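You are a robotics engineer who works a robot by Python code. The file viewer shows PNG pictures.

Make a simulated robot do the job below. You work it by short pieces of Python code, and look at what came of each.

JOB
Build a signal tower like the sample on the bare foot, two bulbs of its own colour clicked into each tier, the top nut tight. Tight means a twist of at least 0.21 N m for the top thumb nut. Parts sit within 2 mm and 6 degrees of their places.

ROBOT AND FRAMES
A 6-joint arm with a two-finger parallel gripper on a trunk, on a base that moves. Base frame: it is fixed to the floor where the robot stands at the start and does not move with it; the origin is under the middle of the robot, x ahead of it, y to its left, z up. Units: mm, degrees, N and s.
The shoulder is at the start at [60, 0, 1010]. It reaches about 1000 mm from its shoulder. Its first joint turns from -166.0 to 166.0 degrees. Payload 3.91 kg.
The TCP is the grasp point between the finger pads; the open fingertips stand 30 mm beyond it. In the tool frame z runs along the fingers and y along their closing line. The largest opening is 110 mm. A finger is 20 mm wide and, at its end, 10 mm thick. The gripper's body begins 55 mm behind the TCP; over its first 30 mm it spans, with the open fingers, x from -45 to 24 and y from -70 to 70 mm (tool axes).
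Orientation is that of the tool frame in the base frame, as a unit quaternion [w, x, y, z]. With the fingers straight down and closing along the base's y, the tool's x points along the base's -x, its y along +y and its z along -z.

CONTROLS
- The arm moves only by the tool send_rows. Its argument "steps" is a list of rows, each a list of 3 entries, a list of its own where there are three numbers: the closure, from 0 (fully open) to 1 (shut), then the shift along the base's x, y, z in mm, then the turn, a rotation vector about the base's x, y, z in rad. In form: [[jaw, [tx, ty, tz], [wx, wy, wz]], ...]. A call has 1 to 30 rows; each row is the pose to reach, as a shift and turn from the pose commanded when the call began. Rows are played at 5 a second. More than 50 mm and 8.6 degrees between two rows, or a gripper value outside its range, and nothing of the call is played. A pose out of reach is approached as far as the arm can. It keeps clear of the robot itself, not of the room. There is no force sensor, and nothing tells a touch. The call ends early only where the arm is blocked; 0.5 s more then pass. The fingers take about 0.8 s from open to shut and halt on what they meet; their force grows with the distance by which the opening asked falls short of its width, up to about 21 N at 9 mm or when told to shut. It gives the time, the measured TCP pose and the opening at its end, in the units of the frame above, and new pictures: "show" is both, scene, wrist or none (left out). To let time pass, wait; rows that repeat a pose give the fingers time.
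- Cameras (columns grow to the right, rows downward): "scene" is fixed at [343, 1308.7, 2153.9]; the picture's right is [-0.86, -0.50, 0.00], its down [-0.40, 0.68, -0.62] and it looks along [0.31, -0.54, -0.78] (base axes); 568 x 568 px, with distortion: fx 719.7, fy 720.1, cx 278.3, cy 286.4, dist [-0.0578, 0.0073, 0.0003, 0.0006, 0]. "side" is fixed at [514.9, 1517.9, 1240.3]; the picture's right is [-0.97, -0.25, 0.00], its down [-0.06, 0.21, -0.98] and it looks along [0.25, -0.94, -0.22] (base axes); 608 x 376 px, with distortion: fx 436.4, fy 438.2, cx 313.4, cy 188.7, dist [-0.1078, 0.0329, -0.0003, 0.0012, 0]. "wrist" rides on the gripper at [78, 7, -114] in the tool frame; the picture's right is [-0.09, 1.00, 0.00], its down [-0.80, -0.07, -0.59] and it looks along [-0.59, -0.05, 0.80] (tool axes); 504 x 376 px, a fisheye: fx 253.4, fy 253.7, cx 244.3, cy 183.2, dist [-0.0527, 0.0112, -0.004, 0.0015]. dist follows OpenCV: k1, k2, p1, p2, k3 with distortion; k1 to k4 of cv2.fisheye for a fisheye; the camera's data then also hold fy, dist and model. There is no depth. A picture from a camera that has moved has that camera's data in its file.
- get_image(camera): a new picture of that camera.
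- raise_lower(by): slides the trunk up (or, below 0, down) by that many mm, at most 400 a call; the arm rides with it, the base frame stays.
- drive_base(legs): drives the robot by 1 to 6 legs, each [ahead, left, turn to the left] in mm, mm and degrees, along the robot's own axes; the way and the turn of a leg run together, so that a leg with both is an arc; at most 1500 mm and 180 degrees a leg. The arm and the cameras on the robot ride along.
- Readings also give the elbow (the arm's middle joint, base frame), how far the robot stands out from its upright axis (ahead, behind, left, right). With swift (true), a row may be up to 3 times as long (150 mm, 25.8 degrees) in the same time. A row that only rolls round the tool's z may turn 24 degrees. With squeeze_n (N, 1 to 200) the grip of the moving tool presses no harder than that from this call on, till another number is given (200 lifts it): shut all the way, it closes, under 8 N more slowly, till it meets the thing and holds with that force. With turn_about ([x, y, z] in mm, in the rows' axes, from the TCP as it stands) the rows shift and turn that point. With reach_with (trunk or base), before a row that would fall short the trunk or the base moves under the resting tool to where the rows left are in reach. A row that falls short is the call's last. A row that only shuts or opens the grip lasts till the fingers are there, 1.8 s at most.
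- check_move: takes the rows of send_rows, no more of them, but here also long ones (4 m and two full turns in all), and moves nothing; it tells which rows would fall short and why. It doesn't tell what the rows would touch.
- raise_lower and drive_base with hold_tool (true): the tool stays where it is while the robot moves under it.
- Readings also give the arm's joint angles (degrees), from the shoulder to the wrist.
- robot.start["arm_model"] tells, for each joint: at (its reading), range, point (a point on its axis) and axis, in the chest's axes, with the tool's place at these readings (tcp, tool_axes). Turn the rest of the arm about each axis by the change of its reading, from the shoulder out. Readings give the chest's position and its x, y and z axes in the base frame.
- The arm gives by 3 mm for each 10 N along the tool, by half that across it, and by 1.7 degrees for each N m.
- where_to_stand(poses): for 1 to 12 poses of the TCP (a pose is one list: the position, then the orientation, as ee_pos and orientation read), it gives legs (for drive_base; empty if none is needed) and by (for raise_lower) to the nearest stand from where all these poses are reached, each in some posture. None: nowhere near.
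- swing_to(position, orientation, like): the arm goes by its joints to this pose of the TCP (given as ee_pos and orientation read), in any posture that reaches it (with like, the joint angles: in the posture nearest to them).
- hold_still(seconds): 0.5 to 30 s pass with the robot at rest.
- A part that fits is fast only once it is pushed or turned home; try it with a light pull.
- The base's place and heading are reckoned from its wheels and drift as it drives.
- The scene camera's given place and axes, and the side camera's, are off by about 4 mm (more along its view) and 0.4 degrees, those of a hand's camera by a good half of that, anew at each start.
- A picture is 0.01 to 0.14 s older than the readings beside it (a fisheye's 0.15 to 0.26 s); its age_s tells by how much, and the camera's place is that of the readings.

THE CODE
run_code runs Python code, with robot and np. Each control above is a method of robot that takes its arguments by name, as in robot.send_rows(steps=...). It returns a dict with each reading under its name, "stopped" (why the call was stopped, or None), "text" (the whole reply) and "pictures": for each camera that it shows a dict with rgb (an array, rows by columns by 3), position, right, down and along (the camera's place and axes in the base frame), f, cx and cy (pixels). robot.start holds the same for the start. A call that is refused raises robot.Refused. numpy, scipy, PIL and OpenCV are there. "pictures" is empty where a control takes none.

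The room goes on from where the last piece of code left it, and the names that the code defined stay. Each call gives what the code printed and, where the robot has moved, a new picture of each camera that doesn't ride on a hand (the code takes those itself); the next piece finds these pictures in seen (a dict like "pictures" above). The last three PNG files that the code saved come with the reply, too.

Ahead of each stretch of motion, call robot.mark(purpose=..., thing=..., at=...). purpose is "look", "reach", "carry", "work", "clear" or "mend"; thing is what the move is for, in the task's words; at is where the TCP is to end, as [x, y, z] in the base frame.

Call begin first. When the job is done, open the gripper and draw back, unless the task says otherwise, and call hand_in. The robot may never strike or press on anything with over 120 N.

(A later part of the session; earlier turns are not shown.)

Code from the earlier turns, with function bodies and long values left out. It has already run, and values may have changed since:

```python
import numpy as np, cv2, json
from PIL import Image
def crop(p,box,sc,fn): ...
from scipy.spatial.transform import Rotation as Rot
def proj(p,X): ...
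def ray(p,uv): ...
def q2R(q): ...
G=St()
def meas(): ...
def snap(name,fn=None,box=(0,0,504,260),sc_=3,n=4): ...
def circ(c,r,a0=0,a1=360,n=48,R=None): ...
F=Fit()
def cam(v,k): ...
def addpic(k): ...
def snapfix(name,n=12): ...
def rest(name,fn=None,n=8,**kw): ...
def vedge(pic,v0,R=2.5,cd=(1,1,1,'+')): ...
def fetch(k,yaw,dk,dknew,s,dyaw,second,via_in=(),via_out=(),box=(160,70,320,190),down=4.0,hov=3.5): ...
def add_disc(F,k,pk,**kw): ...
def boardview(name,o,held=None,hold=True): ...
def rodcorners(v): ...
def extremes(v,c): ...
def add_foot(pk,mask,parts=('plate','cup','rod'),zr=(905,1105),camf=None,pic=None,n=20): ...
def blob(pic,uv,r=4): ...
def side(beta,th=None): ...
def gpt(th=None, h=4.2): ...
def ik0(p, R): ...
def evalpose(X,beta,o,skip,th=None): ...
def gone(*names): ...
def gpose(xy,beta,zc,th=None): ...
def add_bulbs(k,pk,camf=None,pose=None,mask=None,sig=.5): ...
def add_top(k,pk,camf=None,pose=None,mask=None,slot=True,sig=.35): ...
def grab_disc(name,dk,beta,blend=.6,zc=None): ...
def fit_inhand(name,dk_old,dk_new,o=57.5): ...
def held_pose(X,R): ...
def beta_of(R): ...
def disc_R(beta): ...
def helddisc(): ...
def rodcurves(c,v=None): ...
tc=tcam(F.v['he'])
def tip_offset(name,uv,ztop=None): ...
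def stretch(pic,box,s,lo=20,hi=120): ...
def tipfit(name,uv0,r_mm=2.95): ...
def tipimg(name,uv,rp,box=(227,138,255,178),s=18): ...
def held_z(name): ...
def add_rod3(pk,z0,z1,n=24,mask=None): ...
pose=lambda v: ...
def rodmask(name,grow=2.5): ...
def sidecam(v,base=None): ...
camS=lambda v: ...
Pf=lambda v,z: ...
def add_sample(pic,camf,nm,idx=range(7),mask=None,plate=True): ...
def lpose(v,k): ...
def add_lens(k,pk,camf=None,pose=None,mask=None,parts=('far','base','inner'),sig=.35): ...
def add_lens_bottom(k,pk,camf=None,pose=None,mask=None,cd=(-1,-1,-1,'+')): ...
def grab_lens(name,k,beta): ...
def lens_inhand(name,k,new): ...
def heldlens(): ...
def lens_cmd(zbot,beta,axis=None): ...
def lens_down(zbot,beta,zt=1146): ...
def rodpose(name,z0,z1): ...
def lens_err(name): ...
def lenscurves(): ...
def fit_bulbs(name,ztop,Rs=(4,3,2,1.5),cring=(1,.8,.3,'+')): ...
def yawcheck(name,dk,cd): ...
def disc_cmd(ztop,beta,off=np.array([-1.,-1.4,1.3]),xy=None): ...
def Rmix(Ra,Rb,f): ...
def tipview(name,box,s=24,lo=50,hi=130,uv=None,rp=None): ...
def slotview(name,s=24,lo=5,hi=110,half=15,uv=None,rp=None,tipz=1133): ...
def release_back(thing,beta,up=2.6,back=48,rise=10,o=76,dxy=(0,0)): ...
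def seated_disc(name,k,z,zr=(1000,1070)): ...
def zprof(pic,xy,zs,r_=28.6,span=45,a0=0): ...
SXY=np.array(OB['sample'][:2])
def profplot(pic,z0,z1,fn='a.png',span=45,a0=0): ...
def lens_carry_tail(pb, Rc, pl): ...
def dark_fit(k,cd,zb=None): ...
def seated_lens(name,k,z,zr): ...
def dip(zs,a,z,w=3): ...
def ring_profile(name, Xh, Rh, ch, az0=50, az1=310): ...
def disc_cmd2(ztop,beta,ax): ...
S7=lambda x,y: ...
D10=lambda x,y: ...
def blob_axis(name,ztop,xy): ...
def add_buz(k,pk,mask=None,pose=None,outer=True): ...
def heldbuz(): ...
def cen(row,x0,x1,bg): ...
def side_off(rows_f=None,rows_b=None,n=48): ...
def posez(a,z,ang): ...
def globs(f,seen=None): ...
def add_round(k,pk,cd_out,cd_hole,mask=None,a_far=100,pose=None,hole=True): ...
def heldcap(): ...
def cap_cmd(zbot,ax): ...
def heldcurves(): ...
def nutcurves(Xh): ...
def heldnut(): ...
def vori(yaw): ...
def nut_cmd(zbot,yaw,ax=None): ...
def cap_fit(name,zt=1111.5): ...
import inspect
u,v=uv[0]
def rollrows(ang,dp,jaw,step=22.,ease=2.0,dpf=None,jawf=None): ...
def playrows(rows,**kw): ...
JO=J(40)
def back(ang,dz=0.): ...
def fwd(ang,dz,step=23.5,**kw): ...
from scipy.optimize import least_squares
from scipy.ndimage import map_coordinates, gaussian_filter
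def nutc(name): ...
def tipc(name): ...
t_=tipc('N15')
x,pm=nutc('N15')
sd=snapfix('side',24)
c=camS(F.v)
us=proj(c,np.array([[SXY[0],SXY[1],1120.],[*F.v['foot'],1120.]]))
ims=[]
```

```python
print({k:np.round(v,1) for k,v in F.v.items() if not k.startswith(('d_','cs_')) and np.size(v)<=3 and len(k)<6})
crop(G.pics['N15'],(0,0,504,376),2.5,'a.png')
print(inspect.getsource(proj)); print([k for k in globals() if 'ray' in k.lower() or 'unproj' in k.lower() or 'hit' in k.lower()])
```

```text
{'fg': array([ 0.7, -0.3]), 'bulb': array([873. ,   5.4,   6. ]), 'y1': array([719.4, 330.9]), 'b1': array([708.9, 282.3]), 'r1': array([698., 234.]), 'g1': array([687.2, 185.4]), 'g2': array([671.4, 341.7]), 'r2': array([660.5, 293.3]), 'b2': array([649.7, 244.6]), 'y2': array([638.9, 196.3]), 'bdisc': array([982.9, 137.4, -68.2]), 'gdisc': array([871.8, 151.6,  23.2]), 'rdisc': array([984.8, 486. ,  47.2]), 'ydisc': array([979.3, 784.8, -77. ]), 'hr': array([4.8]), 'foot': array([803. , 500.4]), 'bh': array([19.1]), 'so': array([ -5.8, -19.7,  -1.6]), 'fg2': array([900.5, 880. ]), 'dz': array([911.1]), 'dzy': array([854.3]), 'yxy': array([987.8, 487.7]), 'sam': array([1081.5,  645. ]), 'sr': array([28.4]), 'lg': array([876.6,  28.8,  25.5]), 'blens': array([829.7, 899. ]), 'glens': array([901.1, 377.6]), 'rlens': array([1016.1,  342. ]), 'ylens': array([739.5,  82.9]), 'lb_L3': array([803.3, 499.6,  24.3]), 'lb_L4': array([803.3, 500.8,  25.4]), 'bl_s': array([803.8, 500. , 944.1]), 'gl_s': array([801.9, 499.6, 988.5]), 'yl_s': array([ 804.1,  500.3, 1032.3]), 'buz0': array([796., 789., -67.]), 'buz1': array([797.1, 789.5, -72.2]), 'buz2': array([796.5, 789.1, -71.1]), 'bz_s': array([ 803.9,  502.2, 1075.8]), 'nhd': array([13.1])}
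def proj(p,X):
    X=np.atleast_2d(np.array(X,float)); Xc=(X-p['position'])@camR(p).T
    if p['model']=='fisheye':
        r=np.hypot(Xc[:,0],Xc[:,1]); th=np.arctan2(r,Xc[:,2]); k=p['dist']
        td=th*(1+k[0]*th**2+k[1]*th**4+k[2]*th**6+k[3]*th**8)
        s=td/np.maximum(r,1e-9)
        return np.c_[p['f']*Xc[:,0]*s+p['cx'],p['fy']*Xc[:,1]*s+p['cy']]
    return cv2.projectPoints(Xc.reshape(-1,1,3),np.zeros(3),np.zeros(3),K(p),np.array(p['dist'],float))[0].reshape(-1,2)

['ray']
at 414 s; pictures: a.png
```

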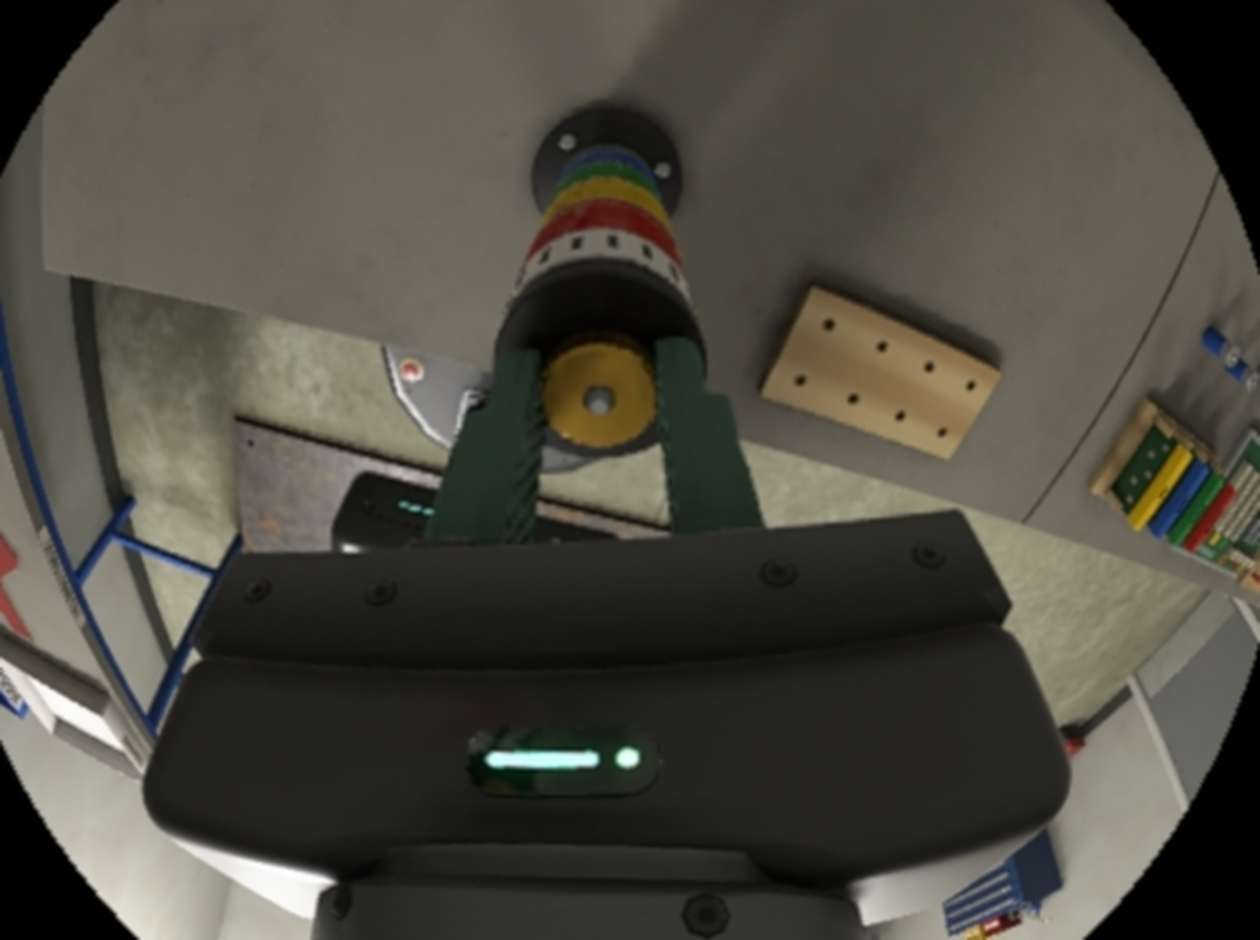

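```python
def bgmask():
    m=np.zeros((376,504),np.uint8); cv2.circle(m,(244,183),255,1,-1)
    S=lambda pts:(np.array(pts)/2.5).astype(np.int32)
    cv2.fillPoly(m,[S([(215,520),(400,510),(450,320),(490,230),(555,150),(665,150),(715,250),(760,400),(790,495),(985,485),(1040,600),(1100,760),(1070,850),(900,940),(280,940),(280,900),(110,830),(115,740),(170,620)])],0)
    return m
BG=bgmask()
def relpose(a,b,verbose=True):
    A,B=G.pics[a],G.pics[b]; g=lambda p:cv2.resize(np.clip(p['f32'].mean(2)*1.3,0,255),None,fx=2,fy=2,interpolation=cv2.INTER_CUBIC).clip(0,255).astype(np.uint8)
    ga,gb=g(A),g(B); m=cv2.resize(BG,None,fx=2,fy=2,interpolation=cv2.INTER_NEAREST)
    p0_=cv2.goodFeaturesToTrack(ga,200,.01,12,mask=m,blockSize=9)
    p1_,st,_=cv2.calcOpticalFlowPyrLK(ga,gb,p0_,None,winSize=(21,21),maxLevel=2,criteria=(3,60,.001))
    ok=st[:,0]==1; ua=(p0_[ok,0]+.5)/2-.5; ub=(p1_[ok,0]+.5)/2-.5
    c=cam(F.v,a); X=[]
    tab=np.array([(45,0),(45,275),(385,345),(740,440),(1030,525),(1260,600),(1260,0)])/2.5
    for q_ in ua:
        d=np.ravel(ray(c,q_)); d=d/np.linalg.norm(d)
        zz=860. if cv2.pointPolygonTest(tab.astype(np.float32),(float(q_[0]),float(q_[1])),True)>-2 else 0.
        t_=(zz-c['position'][2])/d[2] if d[2]<-.05 else 2500.
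        X.append(c['position']+d*min(t_,2500.))
    X=np.array(X); Xt=(X-c['tp'])@c['tR']
    base=proj(tc,Xt)
    def res(x):
        Xb=(Xt-x[:3])@Rot.from_rotvec(np.radians(x[3:])).as_matrix()
        return ((proj(tc,Xb)-base)-(ub-ua)).ravel()
    s_=least_squares(res,np.zeros(6),loss='cauchy',f_scale=.12)
    r_=res(s_.x); sig=1.48*np.median(abs(r_)); cov=np.linalg.inv(s_.jac.T@s_.jac)*sig**2
    dc=np.degrees(Rot.from_matrix(A['cR'].T@B['cR']).as_rotvec())
    if verbose: print(a,'->',b,'n',len(X),'sig %.2f'%sig,'shift',s_.x[:3].round(2),'rot',s_.x[3:].round(3),'+-%.3f'%np.sqrt(cov[5,5]),'cmd rot',dc.round(2),'cmd shift',((B['cp']-A['cp'])@A['cR']).round(2))
    return s_.x,dc
for a_,b_ in[('N10','N11'),('N11','N15'),('N10','N15'),('N8','N9'),('N7','N8'),('N13','N14'),('N12','N13'),('N14','N15')]:
    try: relpose(a_,b_)
    except Exception as e: print(a_,b_,e)
```

```text
N10 -> N11 n 168 sig 0.24 shift [-0.57 -0.15  1.84] rot [ 0.049 -0.071  0.138] +-0.013 cmd rot [ 0.  0. -0.] cmd shift [-0.   0.   0.3]
N11 -> N15 n 191 sig 0.29 shift [-0.2   0.17  3.6 ] rot [ 0.066 -0.084 -0.161] +-0.018 cmd rot [ 0.  0. -0.] cmd shift [-0.    0.01  2.7 ]
N10 -> N15 n 168 sig 0.24 shift [-0.6  -0.14  5.07] rot [ 0.123 -0.147 -0.021] +-0.012 cmd rot [ 0.  0. -0.] cmd shift [-0.    0.01  3.  ]
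N8 -> N9 n 163 sig 0.07 shift [-0.03  0.07  0.05] rot [ 0.05   0.04  -0.017] +-0.002 cmd rot [0. 0. 0.] cmd shift [0.   0.01 5.  ]
N7 -> N8 n 167 sig 0.42 shift [-1.15  0.63  4.07] rot [-0.091  0.258  0.042] +-0.025 cmd rot [0. 0. 0.] cmd shift [0.   0.01 6.  ]
N13 -> N14 n 192 sig 0.37 shift [-0.39 -0.47  0.53] rot [ 0.025 -0.028  3.592] +-0.026 cmd rot [0. 0. 0.] cmd shift [-0.   0.   0.9]
N12 -> N13 n 200 sig 0.19 shift [-0.61 -0.09  1.18] rot [-0.047  0.056 -0.127] +-0.008 cmd rot [0. 0. 0.] cmd shift [-0.   0.   0.9]
N14 -> N15 n 178 sig 0.28 shift [ 0.1  -0.17  0.06] rot [-0.004  0.082  1.4  ] +-0.014 cmd rot [0. 0. 0.] cmd shift [0. 0. 0.]
at 414 s; pictures: none, as the robot has not moved
```

```python
robot.mark(purpose='work',thing='top thumb nut',at=[float(x) for x in G.p])
playrows([[JO,[0,0,0],[0,0,0]]])
rest('N16',n=8)
relpose('N15','N16')
playrows(rollrows(-100,[0,0,-0.3],JO,step=23.5,ease=1.5))
rest('N17','a.png',box=(140,80,340,240),sc_=5,n=10)
sd=snapfix('side',24)
ims=[]
for (uu,vv) in us:
    ims.append(np.array(Image.fromarray(sd['rgb']).crop((int(uu-22),int(vv-22),int(uu+22),int(vv+22))).resize((704,704),Image.LANCZOS)))
Image.fromarray(np.hstack(ims)).save('b.png')
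```

```text
t 415.1 stop None pos [ 804.2  501.7 1146.2] err [ 0.6 -1.1  1.4] rot [-0.13  0.24  0.05] open 40.1 q [-7.5, 17.6, 0.0, 93.0, 0.0, 69.5, 164.6]
N15 -> N16 n 146 sig 0.09 shift [0.83 0.22 0.4 ] rot [ 0.011 -0.024  0.011] +-0.003 cmd rot [0. 0. 0.] cmd shift [0. 0. 0.]
t 417.3 stop None pos [ 804.3  501.5 1146.6] err [ 0.6 -1.2  2.1] rot [0.05 0.04 0.06] open 40.1 q [-7.3, 17.6, 0.0, 93.0, 0.2, 69.4, 64.4]
at 418 s; pictures: scene, side, a.png, b.png
```

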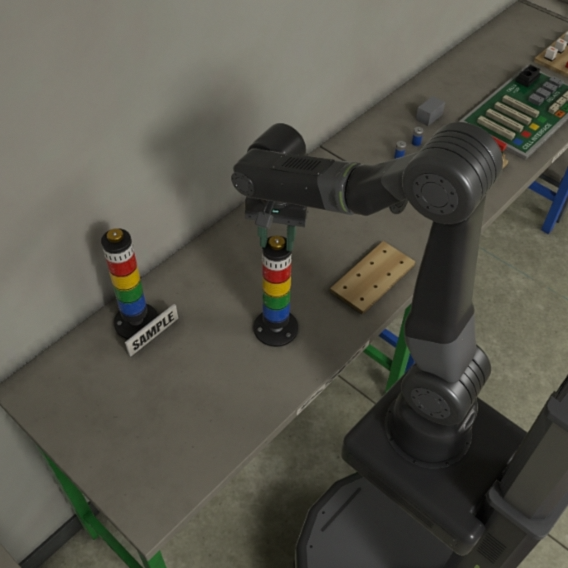

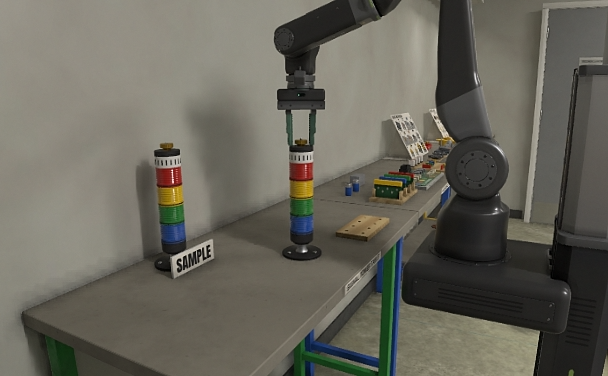

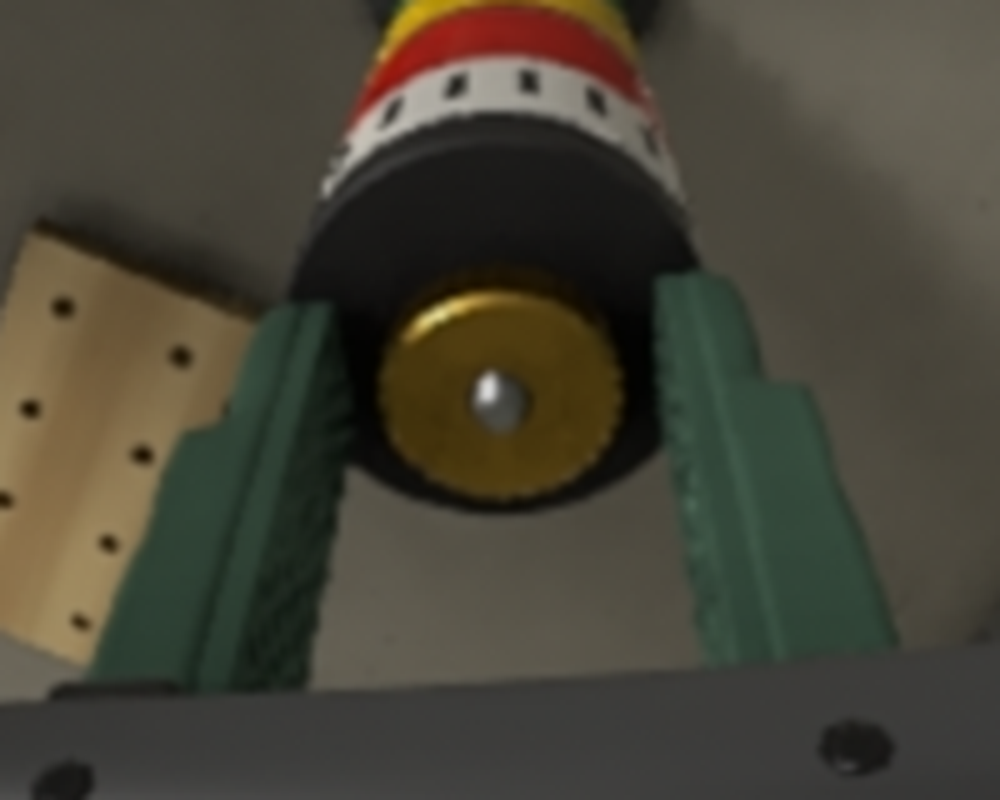

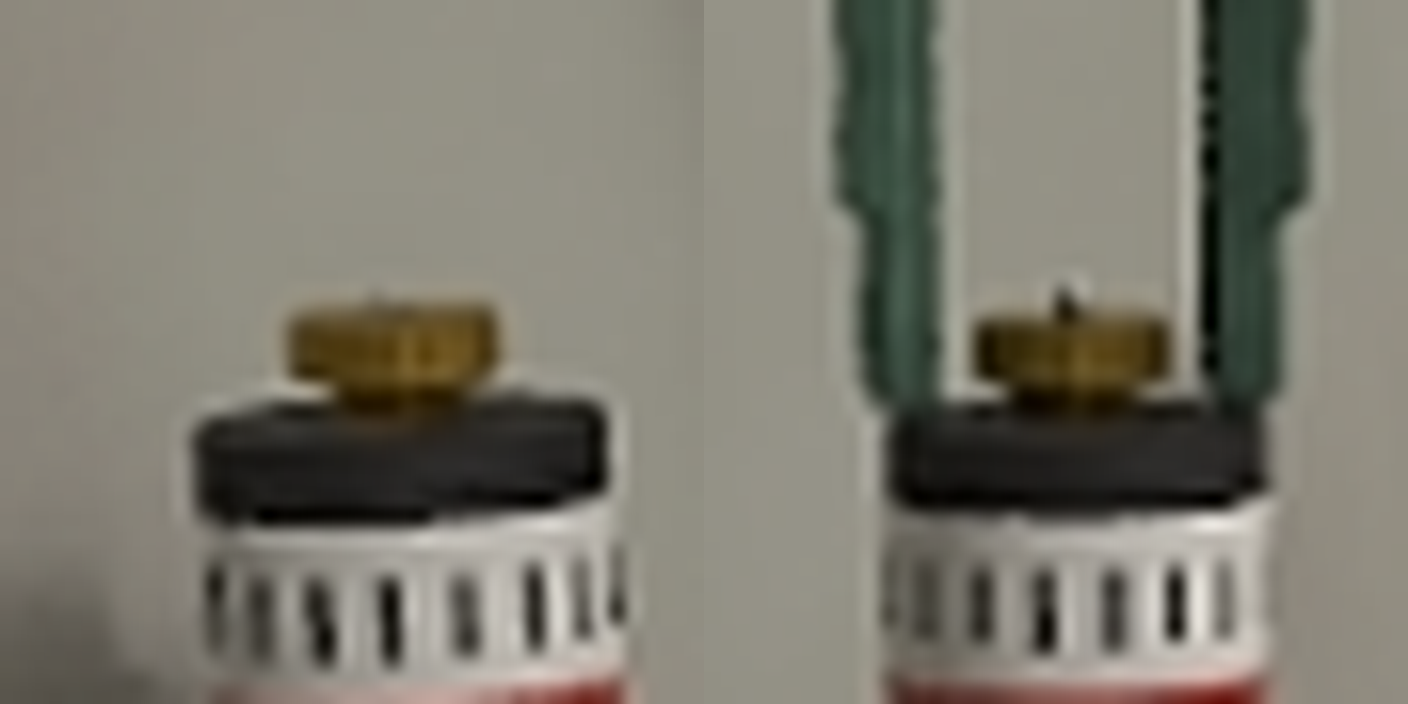

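```python
robot.mark(purpose='work',thing='top thumb nut',at=[float(x) for x in G.p])
playrows([[1.0,[0,0,0],[0,0,0]]])
rest('N18','a.png',box=(190,110,290,200),sc_=9,n=12)
relpose('N17','N18')
playrows(rollrows(10,[0,0,0],1.0,step=4,ease=1.0))
snap('N19a',n=6); addpic('N19a')
rest('N19','b.png',box=(190,110,290,200),sc_=9,n=12)
print(G.r['opening'],G.r['joint angles'])
relpose('N19a','N19')
```

```text
t 418.3 stop None pos [ 805.   501.6 1144.8] err [ 1.4 -1.1  0.3] rot [ 0.11  0.13 -0.1 ] open 28.1 q [-7.4, 17.7, 0.0, 93.0, 0.1, 69.4, 64.6]
N17 -> N18 n 134 sig 0.13 shift [-0.25  0.07  0.43] rot [0.1   0.021 0.024] +-0.006 cmd rot [0. 0. 0.] cmd shift [0. 0. 0.]
t 419.9 stop None pos [ 804.9  501.4 1144.9] err [ 1.2 -1.4  0.4] rot [ 0.14 -0.05  0.25] open 28.3 q [-7.3, 17.6, 0.0, 93.1, 0.2, 69.4, 74.0]
28.2 [-7.3, 17.5, 0.0, 93.1, 0.2, 69.4, 74.2]
N19a -> N19 n 134 sig 0.27 shift [-0.03 -0.28 -0.63] rot [-0.063 -0.033  1.749] +-0.019 cmd rot [0. 0. 0.] cmd shift [0. 0. 0.]
at 420 s; pictures: scene, side, a.png, b.png
```

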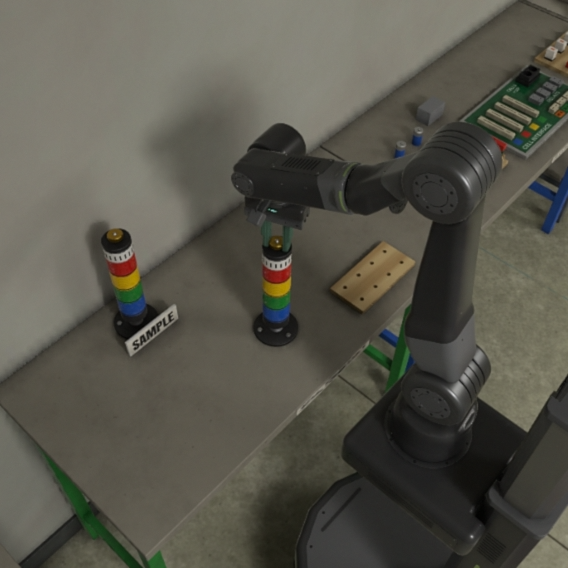

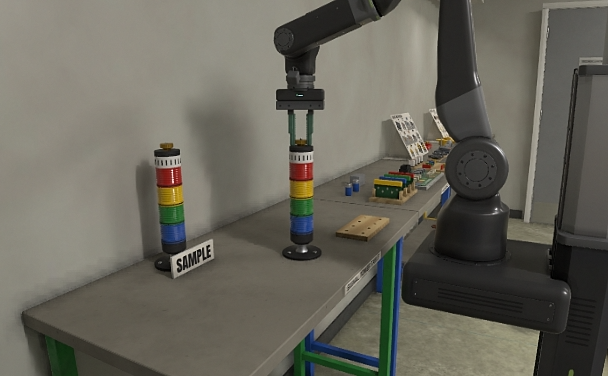

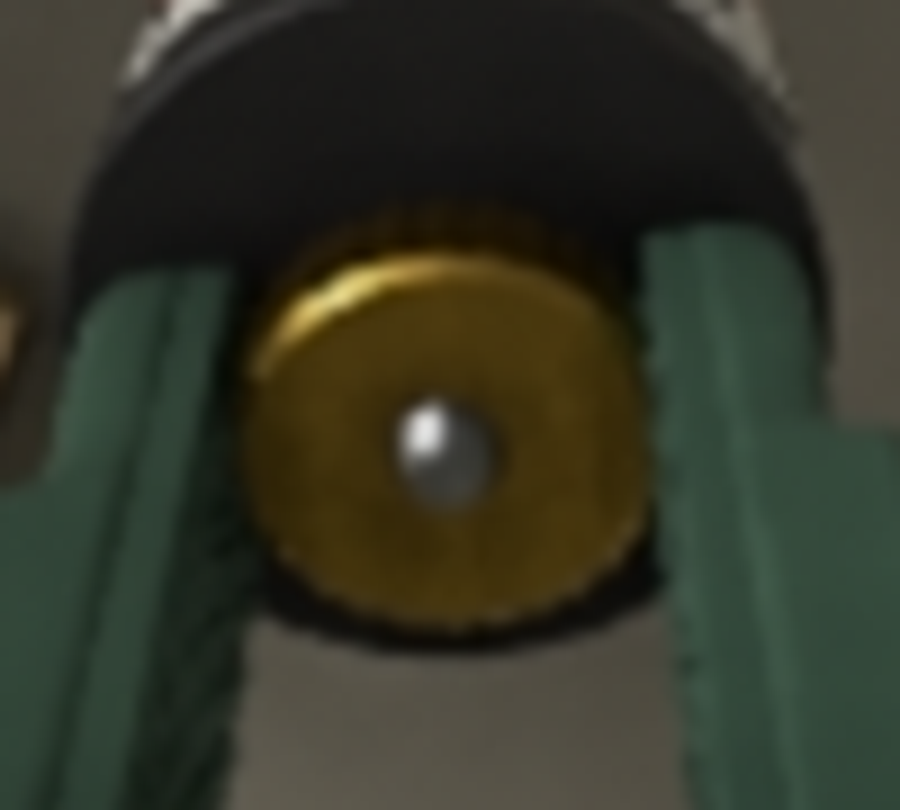

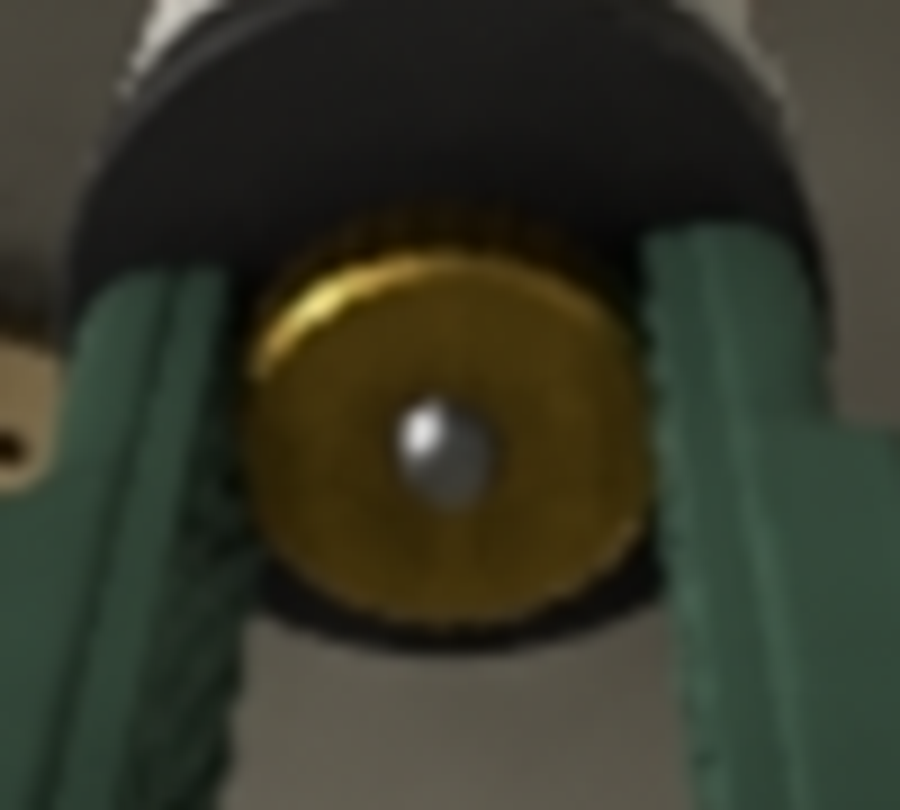

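```python
Image.fromarray(np.hstack([G.pics['N18']['rgb'],G.pics['N19']['rgb']])).resize((1512,564),Image.LANCZOS).save('a.png')
for p_,R_,r_ in G.log[-16:]:
    mR=q2R(r_['orientation']); q_=r_['joint angles']
    yawc=np.degrees(np.arctan2(-R_[1,0],-R_[0,0]))
    print(r_['t'],'yaw cmd %.2f'%yawc,'J7-J1+yaw %.2f'%((q_[6]-q_[0]+yawc+180)%360-180),'J5',q_[4],'lag by quat %.2f'%np.degrees(Rot.from_matrix(mR@R_.T).as_rotvec())[2],r_['opening'])
```

```text
371.3 yaw cmd 155.05 J7-J1+yaw 2.45 J5 -0.1 lag by quat -0.23 27.2
373.1 yaw cmd 155.05 J7-J1+yaw 2.65 J5 -0.2 lag by quat -0.23 27.6
374.6 yaw cmd 155.05 J7-J1+yaw 2.65 J5 -0.2 lag by quat -0.23 27.3
378.8 yaw cmd -169.95 J7-J1+yaw 2.15 J5 -0.1 lag by quat 0.16 27.3
384.3 yaw cmd 160.05 J7-J1+yaw 1.85 J5 0.1 lag by quat 0.25 27.3
387.9 yaw cmd -169.95 J7-J1+yaw 2.15 J5 -0.1 lag by quat -0.07 27.3
393.4 yaw cmd 160.05 J7-J1+yaw 1.85 J5 0.1 lag by quat -0.08 27.3
397.0 yaw cmd -169.95 J7-J1+yaw 2.15 J5 0.0 lag by quat 0.05 27.3
401.7 yaw cmd 160.05 J7-J1+yaw 1.45 J5 0.3 lag by quat 0.25 27.3
405.3 yaw cmd -169.95 J7-J1+yaw 2.25 J5 -0.1 lag by quat 0.05 27.3
410.2 yaw cmd 160.05 J7-J1+yaw 2.15 J5 0.0 lag by quat -0.09 27.3
413.9 yaw cmd -169.95 J7-J1+yaw 2.05 J5 0.0 lag by quat 0.05 28.0
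415.1 yaw cmd -169.95 J7-J1+yaw 2.15 J5 0.0 lag by quat 0.05 40.1
417.3 yaw cmd -69.95 J7-J1+yaw 1.75 J5 0.2 lag by quat 0.06 40.1
418.3 yaw cmd -69.95 J7-J1+yaw 2.05 J5 0.1 lag by quat -0.10 28.1
419.9 yaw cmd -79.95 J7-J1+yaw 1.35 J5 0.2 lag by quat 0.25 28.3
at 420 s; pictures: a.png
```

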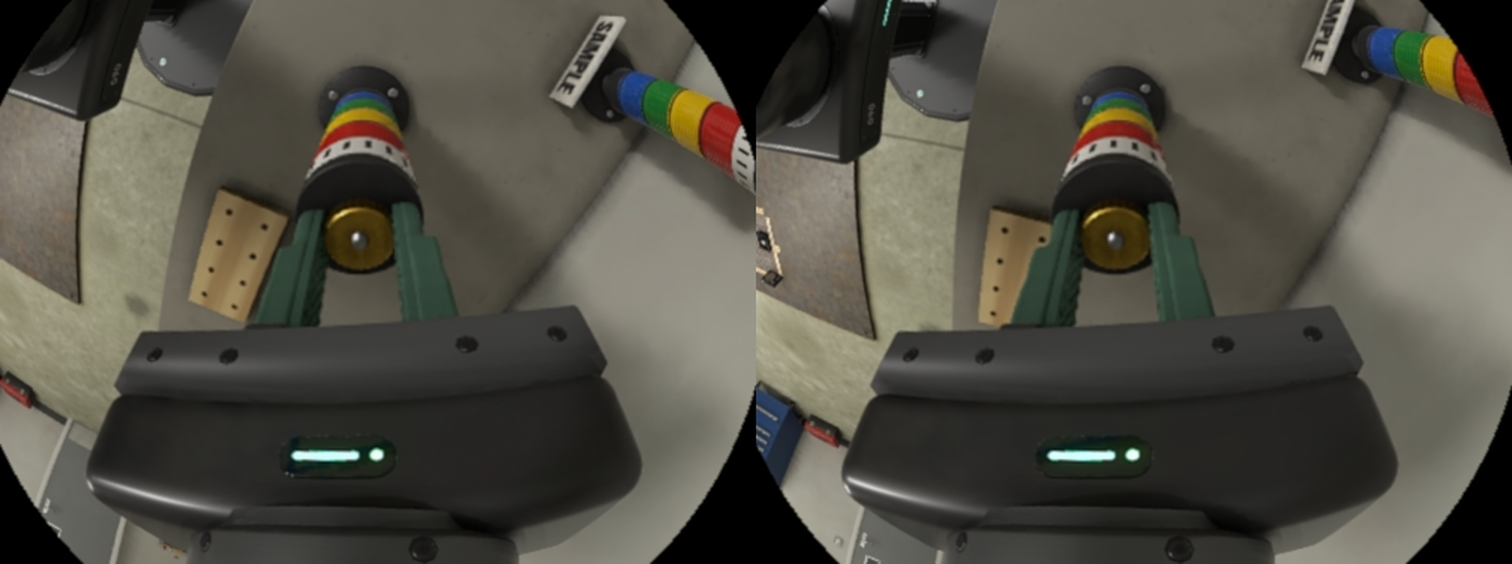

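```python
robot.mark(purpose='work',thing='top thumb nut',at=[float(x) for x in G.p])
playrows(rollrows(30,[0,0,0],1.0,step=7,ease=1.0))
rest('N20','b.png',box=(190,110,290,200),sc_=9,n=12)
def lagq():
    q_=G.r['joint angles']; yawc=np.degrees(np.arctan2(-G.R[1,0],-G.R[0,0]))
    return (q_[6]-q_[0]+.35*q_[4]+yawc+180)%360-180-2.1
print(G.r['opening'],G.r['joint angles'],'lag',lagq())
```

```text
t 422.1 stop None pos [ 804.7  501.8 1144.8] err [ 1.1 -0.9  0.3] rot [-0.27  0.04  0.25] open 28.3 q [-7.5, 17.5, 0.0, 93.2, -0.1, 69.2, 104.4]
28.2 [-7.4, 17.5, 0.0, 93.2, 0.0, 69.2, 104.5] lag -0.1505387810188723
at 423 s; pictures: scene, side, b.png
```

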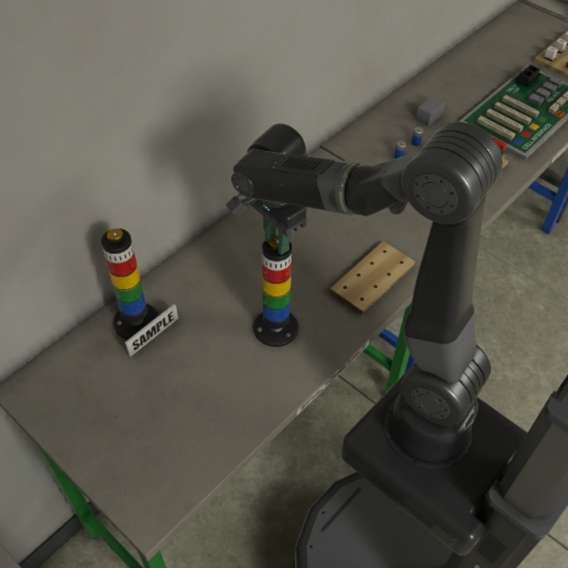

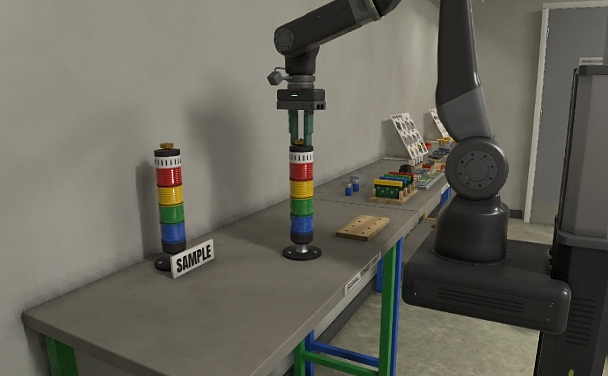

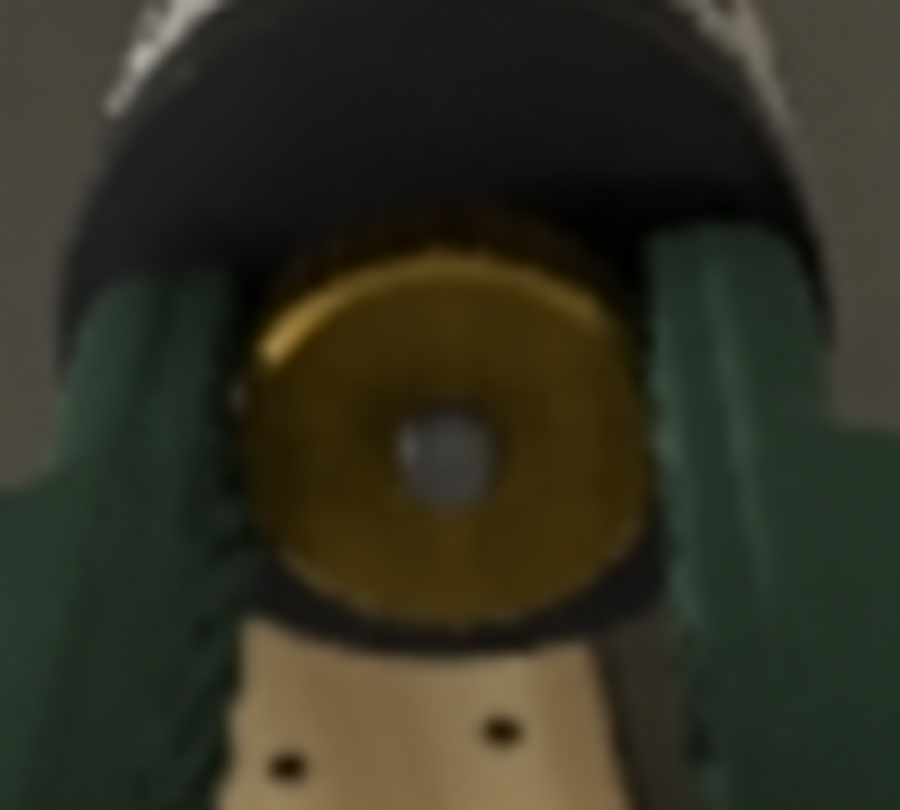

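```python
snap('N20',n=40); addpic('N20')
tiles=[]
for n_ in ['N9','N10','N11','N15','N16','N17','N18','N19a','N19','N20']:
    im=G.pics[n_]['f32'][126:190,208:272]; g=np.log(im[...,0]+im[...,1]+8)
    g=cv2.resize(g,None,fx=6,fy=6,interpolation=cv2.INTER_CUBIC); hp=g-gaussian_filter(g,14)
    t_=np.clip(128+hp*900,0,255).astype(np.uint8); cv2.putText(t_,n_,(5,25),0,.8,255,2); tiles.append(t_)
Image.fromarray(np.vstack([np.hstack(tiles[:5]),np.hstack(tiles[5:])])).save('a.png')
```

```text
at 423 s; pictures: a.png
```

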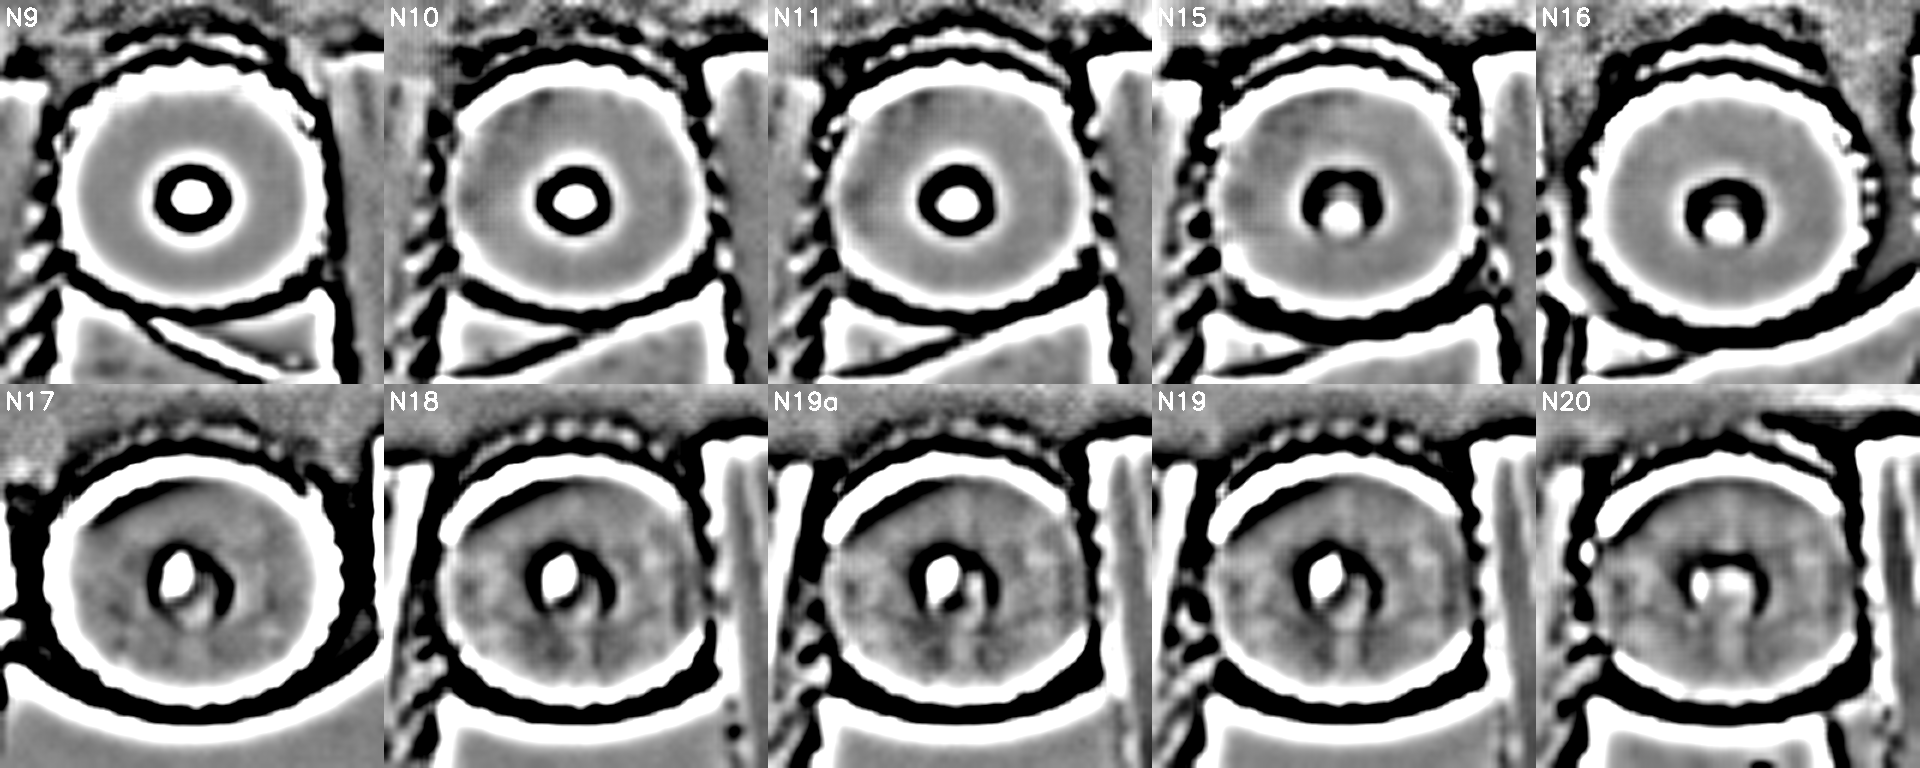

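```python
def nutfit(name):
    im=G.pics[name]['f32']; s=gaussian_filter(im[...,0]-im[...,2],.5)
    c=np.array([239.8,158.3]); pts=[]
    for a in np.radians(np.r_[np.arange(-135,-44,3),np.arange(40,141,3)]):
        r_=np.arange(15,27,.05); d=np.array([np.cos(a),np.sin(a)]); P_=c+r_[:,None]*d
        f=map_coordinates(s,[P_[:,1],P_[:,0]],order=3); g=-np.gradient(f); pts.append(P_[g.argmax()])
    pts=np.array(pts); D=ray(tc,pts); X=tc['position']+D*((17.-tc['position'][2])/D[:,2])[:,None]
    s_=least_squares(lambda x:np.linalg.norm(X[:,:2]-x[:2],axis=1)-x[2],[0,0,14.5],loss='soft_l1',f_scale=.2)
    return s_.x
ang=np.arange(0,360,.5)
def ring(name,cen,r_,z):
    P_=np.c_[cen[0]+r_*np.cos(np.radians(ang)),cen[1]+r_*np.sin(np.radians(ang)),np.full(len(ang),z)]
    uv=proj(tc,P_); im=G.pics[name]['f32']; g=im[...,0]+im[...,1]-1.5*im[...,2]
    return map_coordinates(g,[uv[:,1],uv[:,0]],order=3)
names=['N5','N8','N9','N10','N11','N12','N13','N14','N15','N16','N17','N18','N19a','N19','N20']
NF={n_:nutfit(n_) for n_ in names}
from scipy.ndimage import gaussian_filter1d
rowsim=[]
for n_ in names:
    x=NF[n_]; U=np.array([ring(n_,x[:2],r_,17.) for r_ in np.arange(12.5,17,.25)]+[ring(n_,x[:2],x[2]+.3,z) for z in np.arange(17,28,.75)])
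    U=U-gaussian_filter1d(U,14,axis=1,mode='wrap'); t_=np.clip(128+U*14,0,255).astype(np.uint8); t_=np.roll(t_,180,axis=1); t_=cv2.resize(t_,None,fx=2,fy=2); cv2.putText(t_,n_,(5,25),0,.7,255,2); rowsim.append(t_); rowsim.append(np.zeros((3,t_.shape[1]),np.uint8))
    e=ring(n_,x[:2],x[2],17.); e=e-gaussian_filter1d(e,14,mode='wrap'); wv=np.exp(-((ang-180)/45)**4)
    sp=[abs((e*wv*np.exp(-1j*k*np.radians(ang))).sum())/wv.sum() for k in range(16,50)]
    print(n_,x.round(2),'best k',16+int(np.argmax(sp)),'%.2f'%max(sp))
Image.fromarray(np.vstack(rowsim)).save('a.png')
```

```text
N5 [ 1.34  0.12 14.23] best k 28 1.84
N8 [ 1.71  0.43 14.48] best k 29 3.54
N9 [ 1.71  0.39 14.47] best k 29 3.52
N10 [ 1.78  0.21 14.51] best k 29 1.56
N11 [ 1.81  0.2  14.58] best k 28 2.29
N12 [ 1.09  0.05 14.58] best k 27 1.85
N13 [ 1.54  0.13 14.61] best k 28 2.05
N14 [ 1.65 -0.09 14.64] best k 28 2.10
N15 [ 1.31  0.01 14.66] best k 22 2.65
N16 [ 0.25 -0.34 14.72] best k 28 1.80
N17 [ 0.8   0.14 14.71] best k 28 1.47
N18 [ 0.8   0.02 14.8 ] best k 28 1.41
N19a [ 0.85 -0.13 14.81] best k 19 1.13
N19 [ 0.95 -0.01 14.79] best k 28 1.26
N20 [ 0.83 -0.04 14.76] best k 18 0.97
at 423 s; pictures: a.png
```

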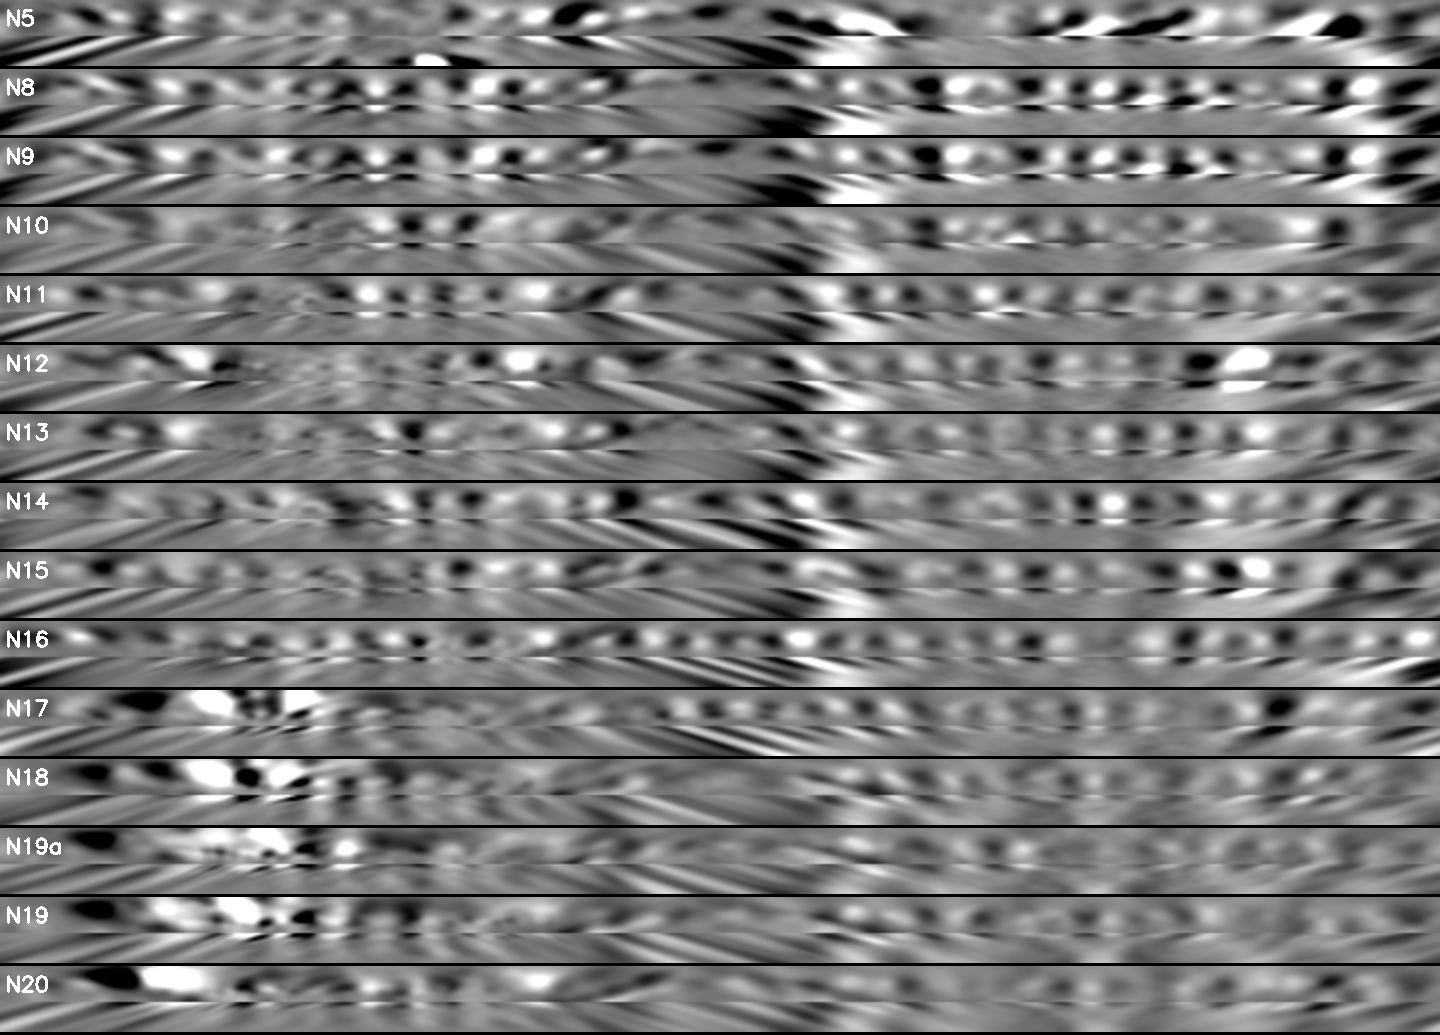

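```python
def phase(n_,k=28):
    x=NF.get(n_) if n_ in NF else nutfit(n_); out=[]
    for cen,wd,spec in((180,55,[(x[2]+d,17.) for d in(-.3,0,.3,.6)]),(5,32,[(x[2]+.4,z) for z in(20,21.5,23,24.5)])):
        e=np.mean([ring(n_,x[:2],r_,z) for r_,z in spec],0); e=e-gaussian_filter1d(e,12,mode='wrap'); d=(ang-cen+180)%360-180; wv=np.exp(-(d/wd)**4)
        z_=(e*wv*np.exp(-1j*k*np.radians(ang))).sum()/wv.sum(); out+= [(-np.degrees(np.angle(z_))/k)%(360/k),abs(z_)]
    return np.array(out)
for n_ in names:
    R_=G.pics[n_]['cR']; yawc=np.degrees(np.arctan2(-R_[1,0],-R_[0,0])); ph=phase(n_)
    print(n_,'yaw %.1f'%yawc,'open',G.pics[n_]['open'],'phase in hand far %.1f (%.2f) near %.1f (%.2f)'%tuple(ph),' in the room: %.1f %.1f'%((ph[0]-yawc)%(360/28),(ph[2]-yawc)%(360/28)))
```

```text
N5 yaw 155.0 open 27.2 phase in hand far 5.6 (1.63) near 4.1 (0.73)  in the room: 4.8 3.3
N8 yaw 155.0 open 27.3 phase in hand far 6.0 (2.99) near 6.0 (0.33)  in the room: 5.2 5.2
N9 yaw 155.0 open 27.3 phase in hand far 5.8 (3.06) near 6.1 (0.34)  in the room: 5.1 5.4
N10 yaw -170.0 open 27.3 phase in hand far 5.0 (1.35) near 6.7 (0.29)  in the room: 7.8 9.5
N11 yaw -170.0 open 27.3 phase in hand far 2.1 (2.13) near 2.5 (0.17)  in the room: 4.9 5.4
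N12 yaw -170.0 open 27.3 phase in hand far 10.3 (1.45) near 10.8 (0.38)  in the room: 0.2 0.8
N13 yaw -170.0 open 27.3 phase in hand far 6.5 (1.89) near 5.9 (0.34)  in the room: 9.3 8.7
N14 yaw -170.0 open 28.0 phase in hand far 8.3 (1.90) near 10.4 (0.21)  in the room: 11.1 0.4
N15 yaw -170.0 open 27.9 phase in hand far 5.9 (1.08) near 8.6 (0.27)  in the room: 8.7 11.4
N16 yaw -170.0 open 40.1 phase in hand far 6.8 (1.76) near 9.4 (0.31)  in the room: 9.6 12.2
N17 yaw -70.0 open 40.1 phase in hand far 4.2 (1.49) near 3.2 (0.32)  in the room: 9.9 8.8
N18 yaw -70.0 open 28.0 phase in hand far 4.4 (1.33) near 2.1 (0.77)  in the room: 10.0 7.8
N19a yaw -80.0 open 28.3 phase in hand far 9.2 (0.84) near 7.9 (0.55)  in the room: 12.0 10.7
N19 yaw -80.0 open 28.2 phase in hand far 7.3 (1.15) near 5.9 (0.77)  in the room: 10.1 8.7
N20 yaw -110.0 open 28.2 phase in hand far 2.3 (0.83) near 2.3 (0.55)  in the room: 9.4 9.4
at 423 s; pictures: none, as the robot has not moved
```

```python
c=camS(F.v)
def vprof(pic,xy,offs,zs,fwd_=0.):
    d=c['position'][:2]-np.array(xy); d/=np.linalg.norm(d); s=np.array([-d[1],d[0]]); out=[]
    for z in zs:
        P_=np.array([[*(np.array(xy)+s*o+d*(np.sqrt(max(fwd_**2-o*o,0)))),z] for o in offs]); uv=proj(c,P_)
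        out.append([map_coordinates(pic['f32'][...,i],[uv[:,1],uv[:,0]],order=3).mean() for i in range(3)])
    return np.array(out)
zs=np.arange(1092,1140,.25); W=1500; im=np.full((800,W,3),255,np.uint8); X=(zs-zs[0])/(zs[-1]-zs[0])*W
for z in range(1092,1140,2):
    x=int((z-zs[0])/(zs[-1]-zs[0])*W); cv2.line(im,(x,0),(x,800),(215,215,215),1); cv2.putText(im,str(z),(x-15,410),0,.4,(0,0,0))
for y0,offs in((390,np.r_[np.arange(-12.5,-9,.5),np.arange(9.5,13,.5)]),(790,np.r_[np.arange(-7.5,-4,.5),np.arange(4.5,8,.5)])):
    for xy,th in((F.v['foot'],2),(SXY,1)):
        d=vprof(sd,xy,offs,zs)
        for i,cl in enumerate([(220,0,0),(0,160,0),(0,0,220)]):
            if i!=1: cv2.polylines(im,[(np.c_[X,y0-d[:,i]*1.8]*16).astype(np.int32)],False,cl,th,cv2.LINE_AA,4)
Image.fromarray(im).save('a.png')
```

```text
at 423 s; pictures: a.png
```

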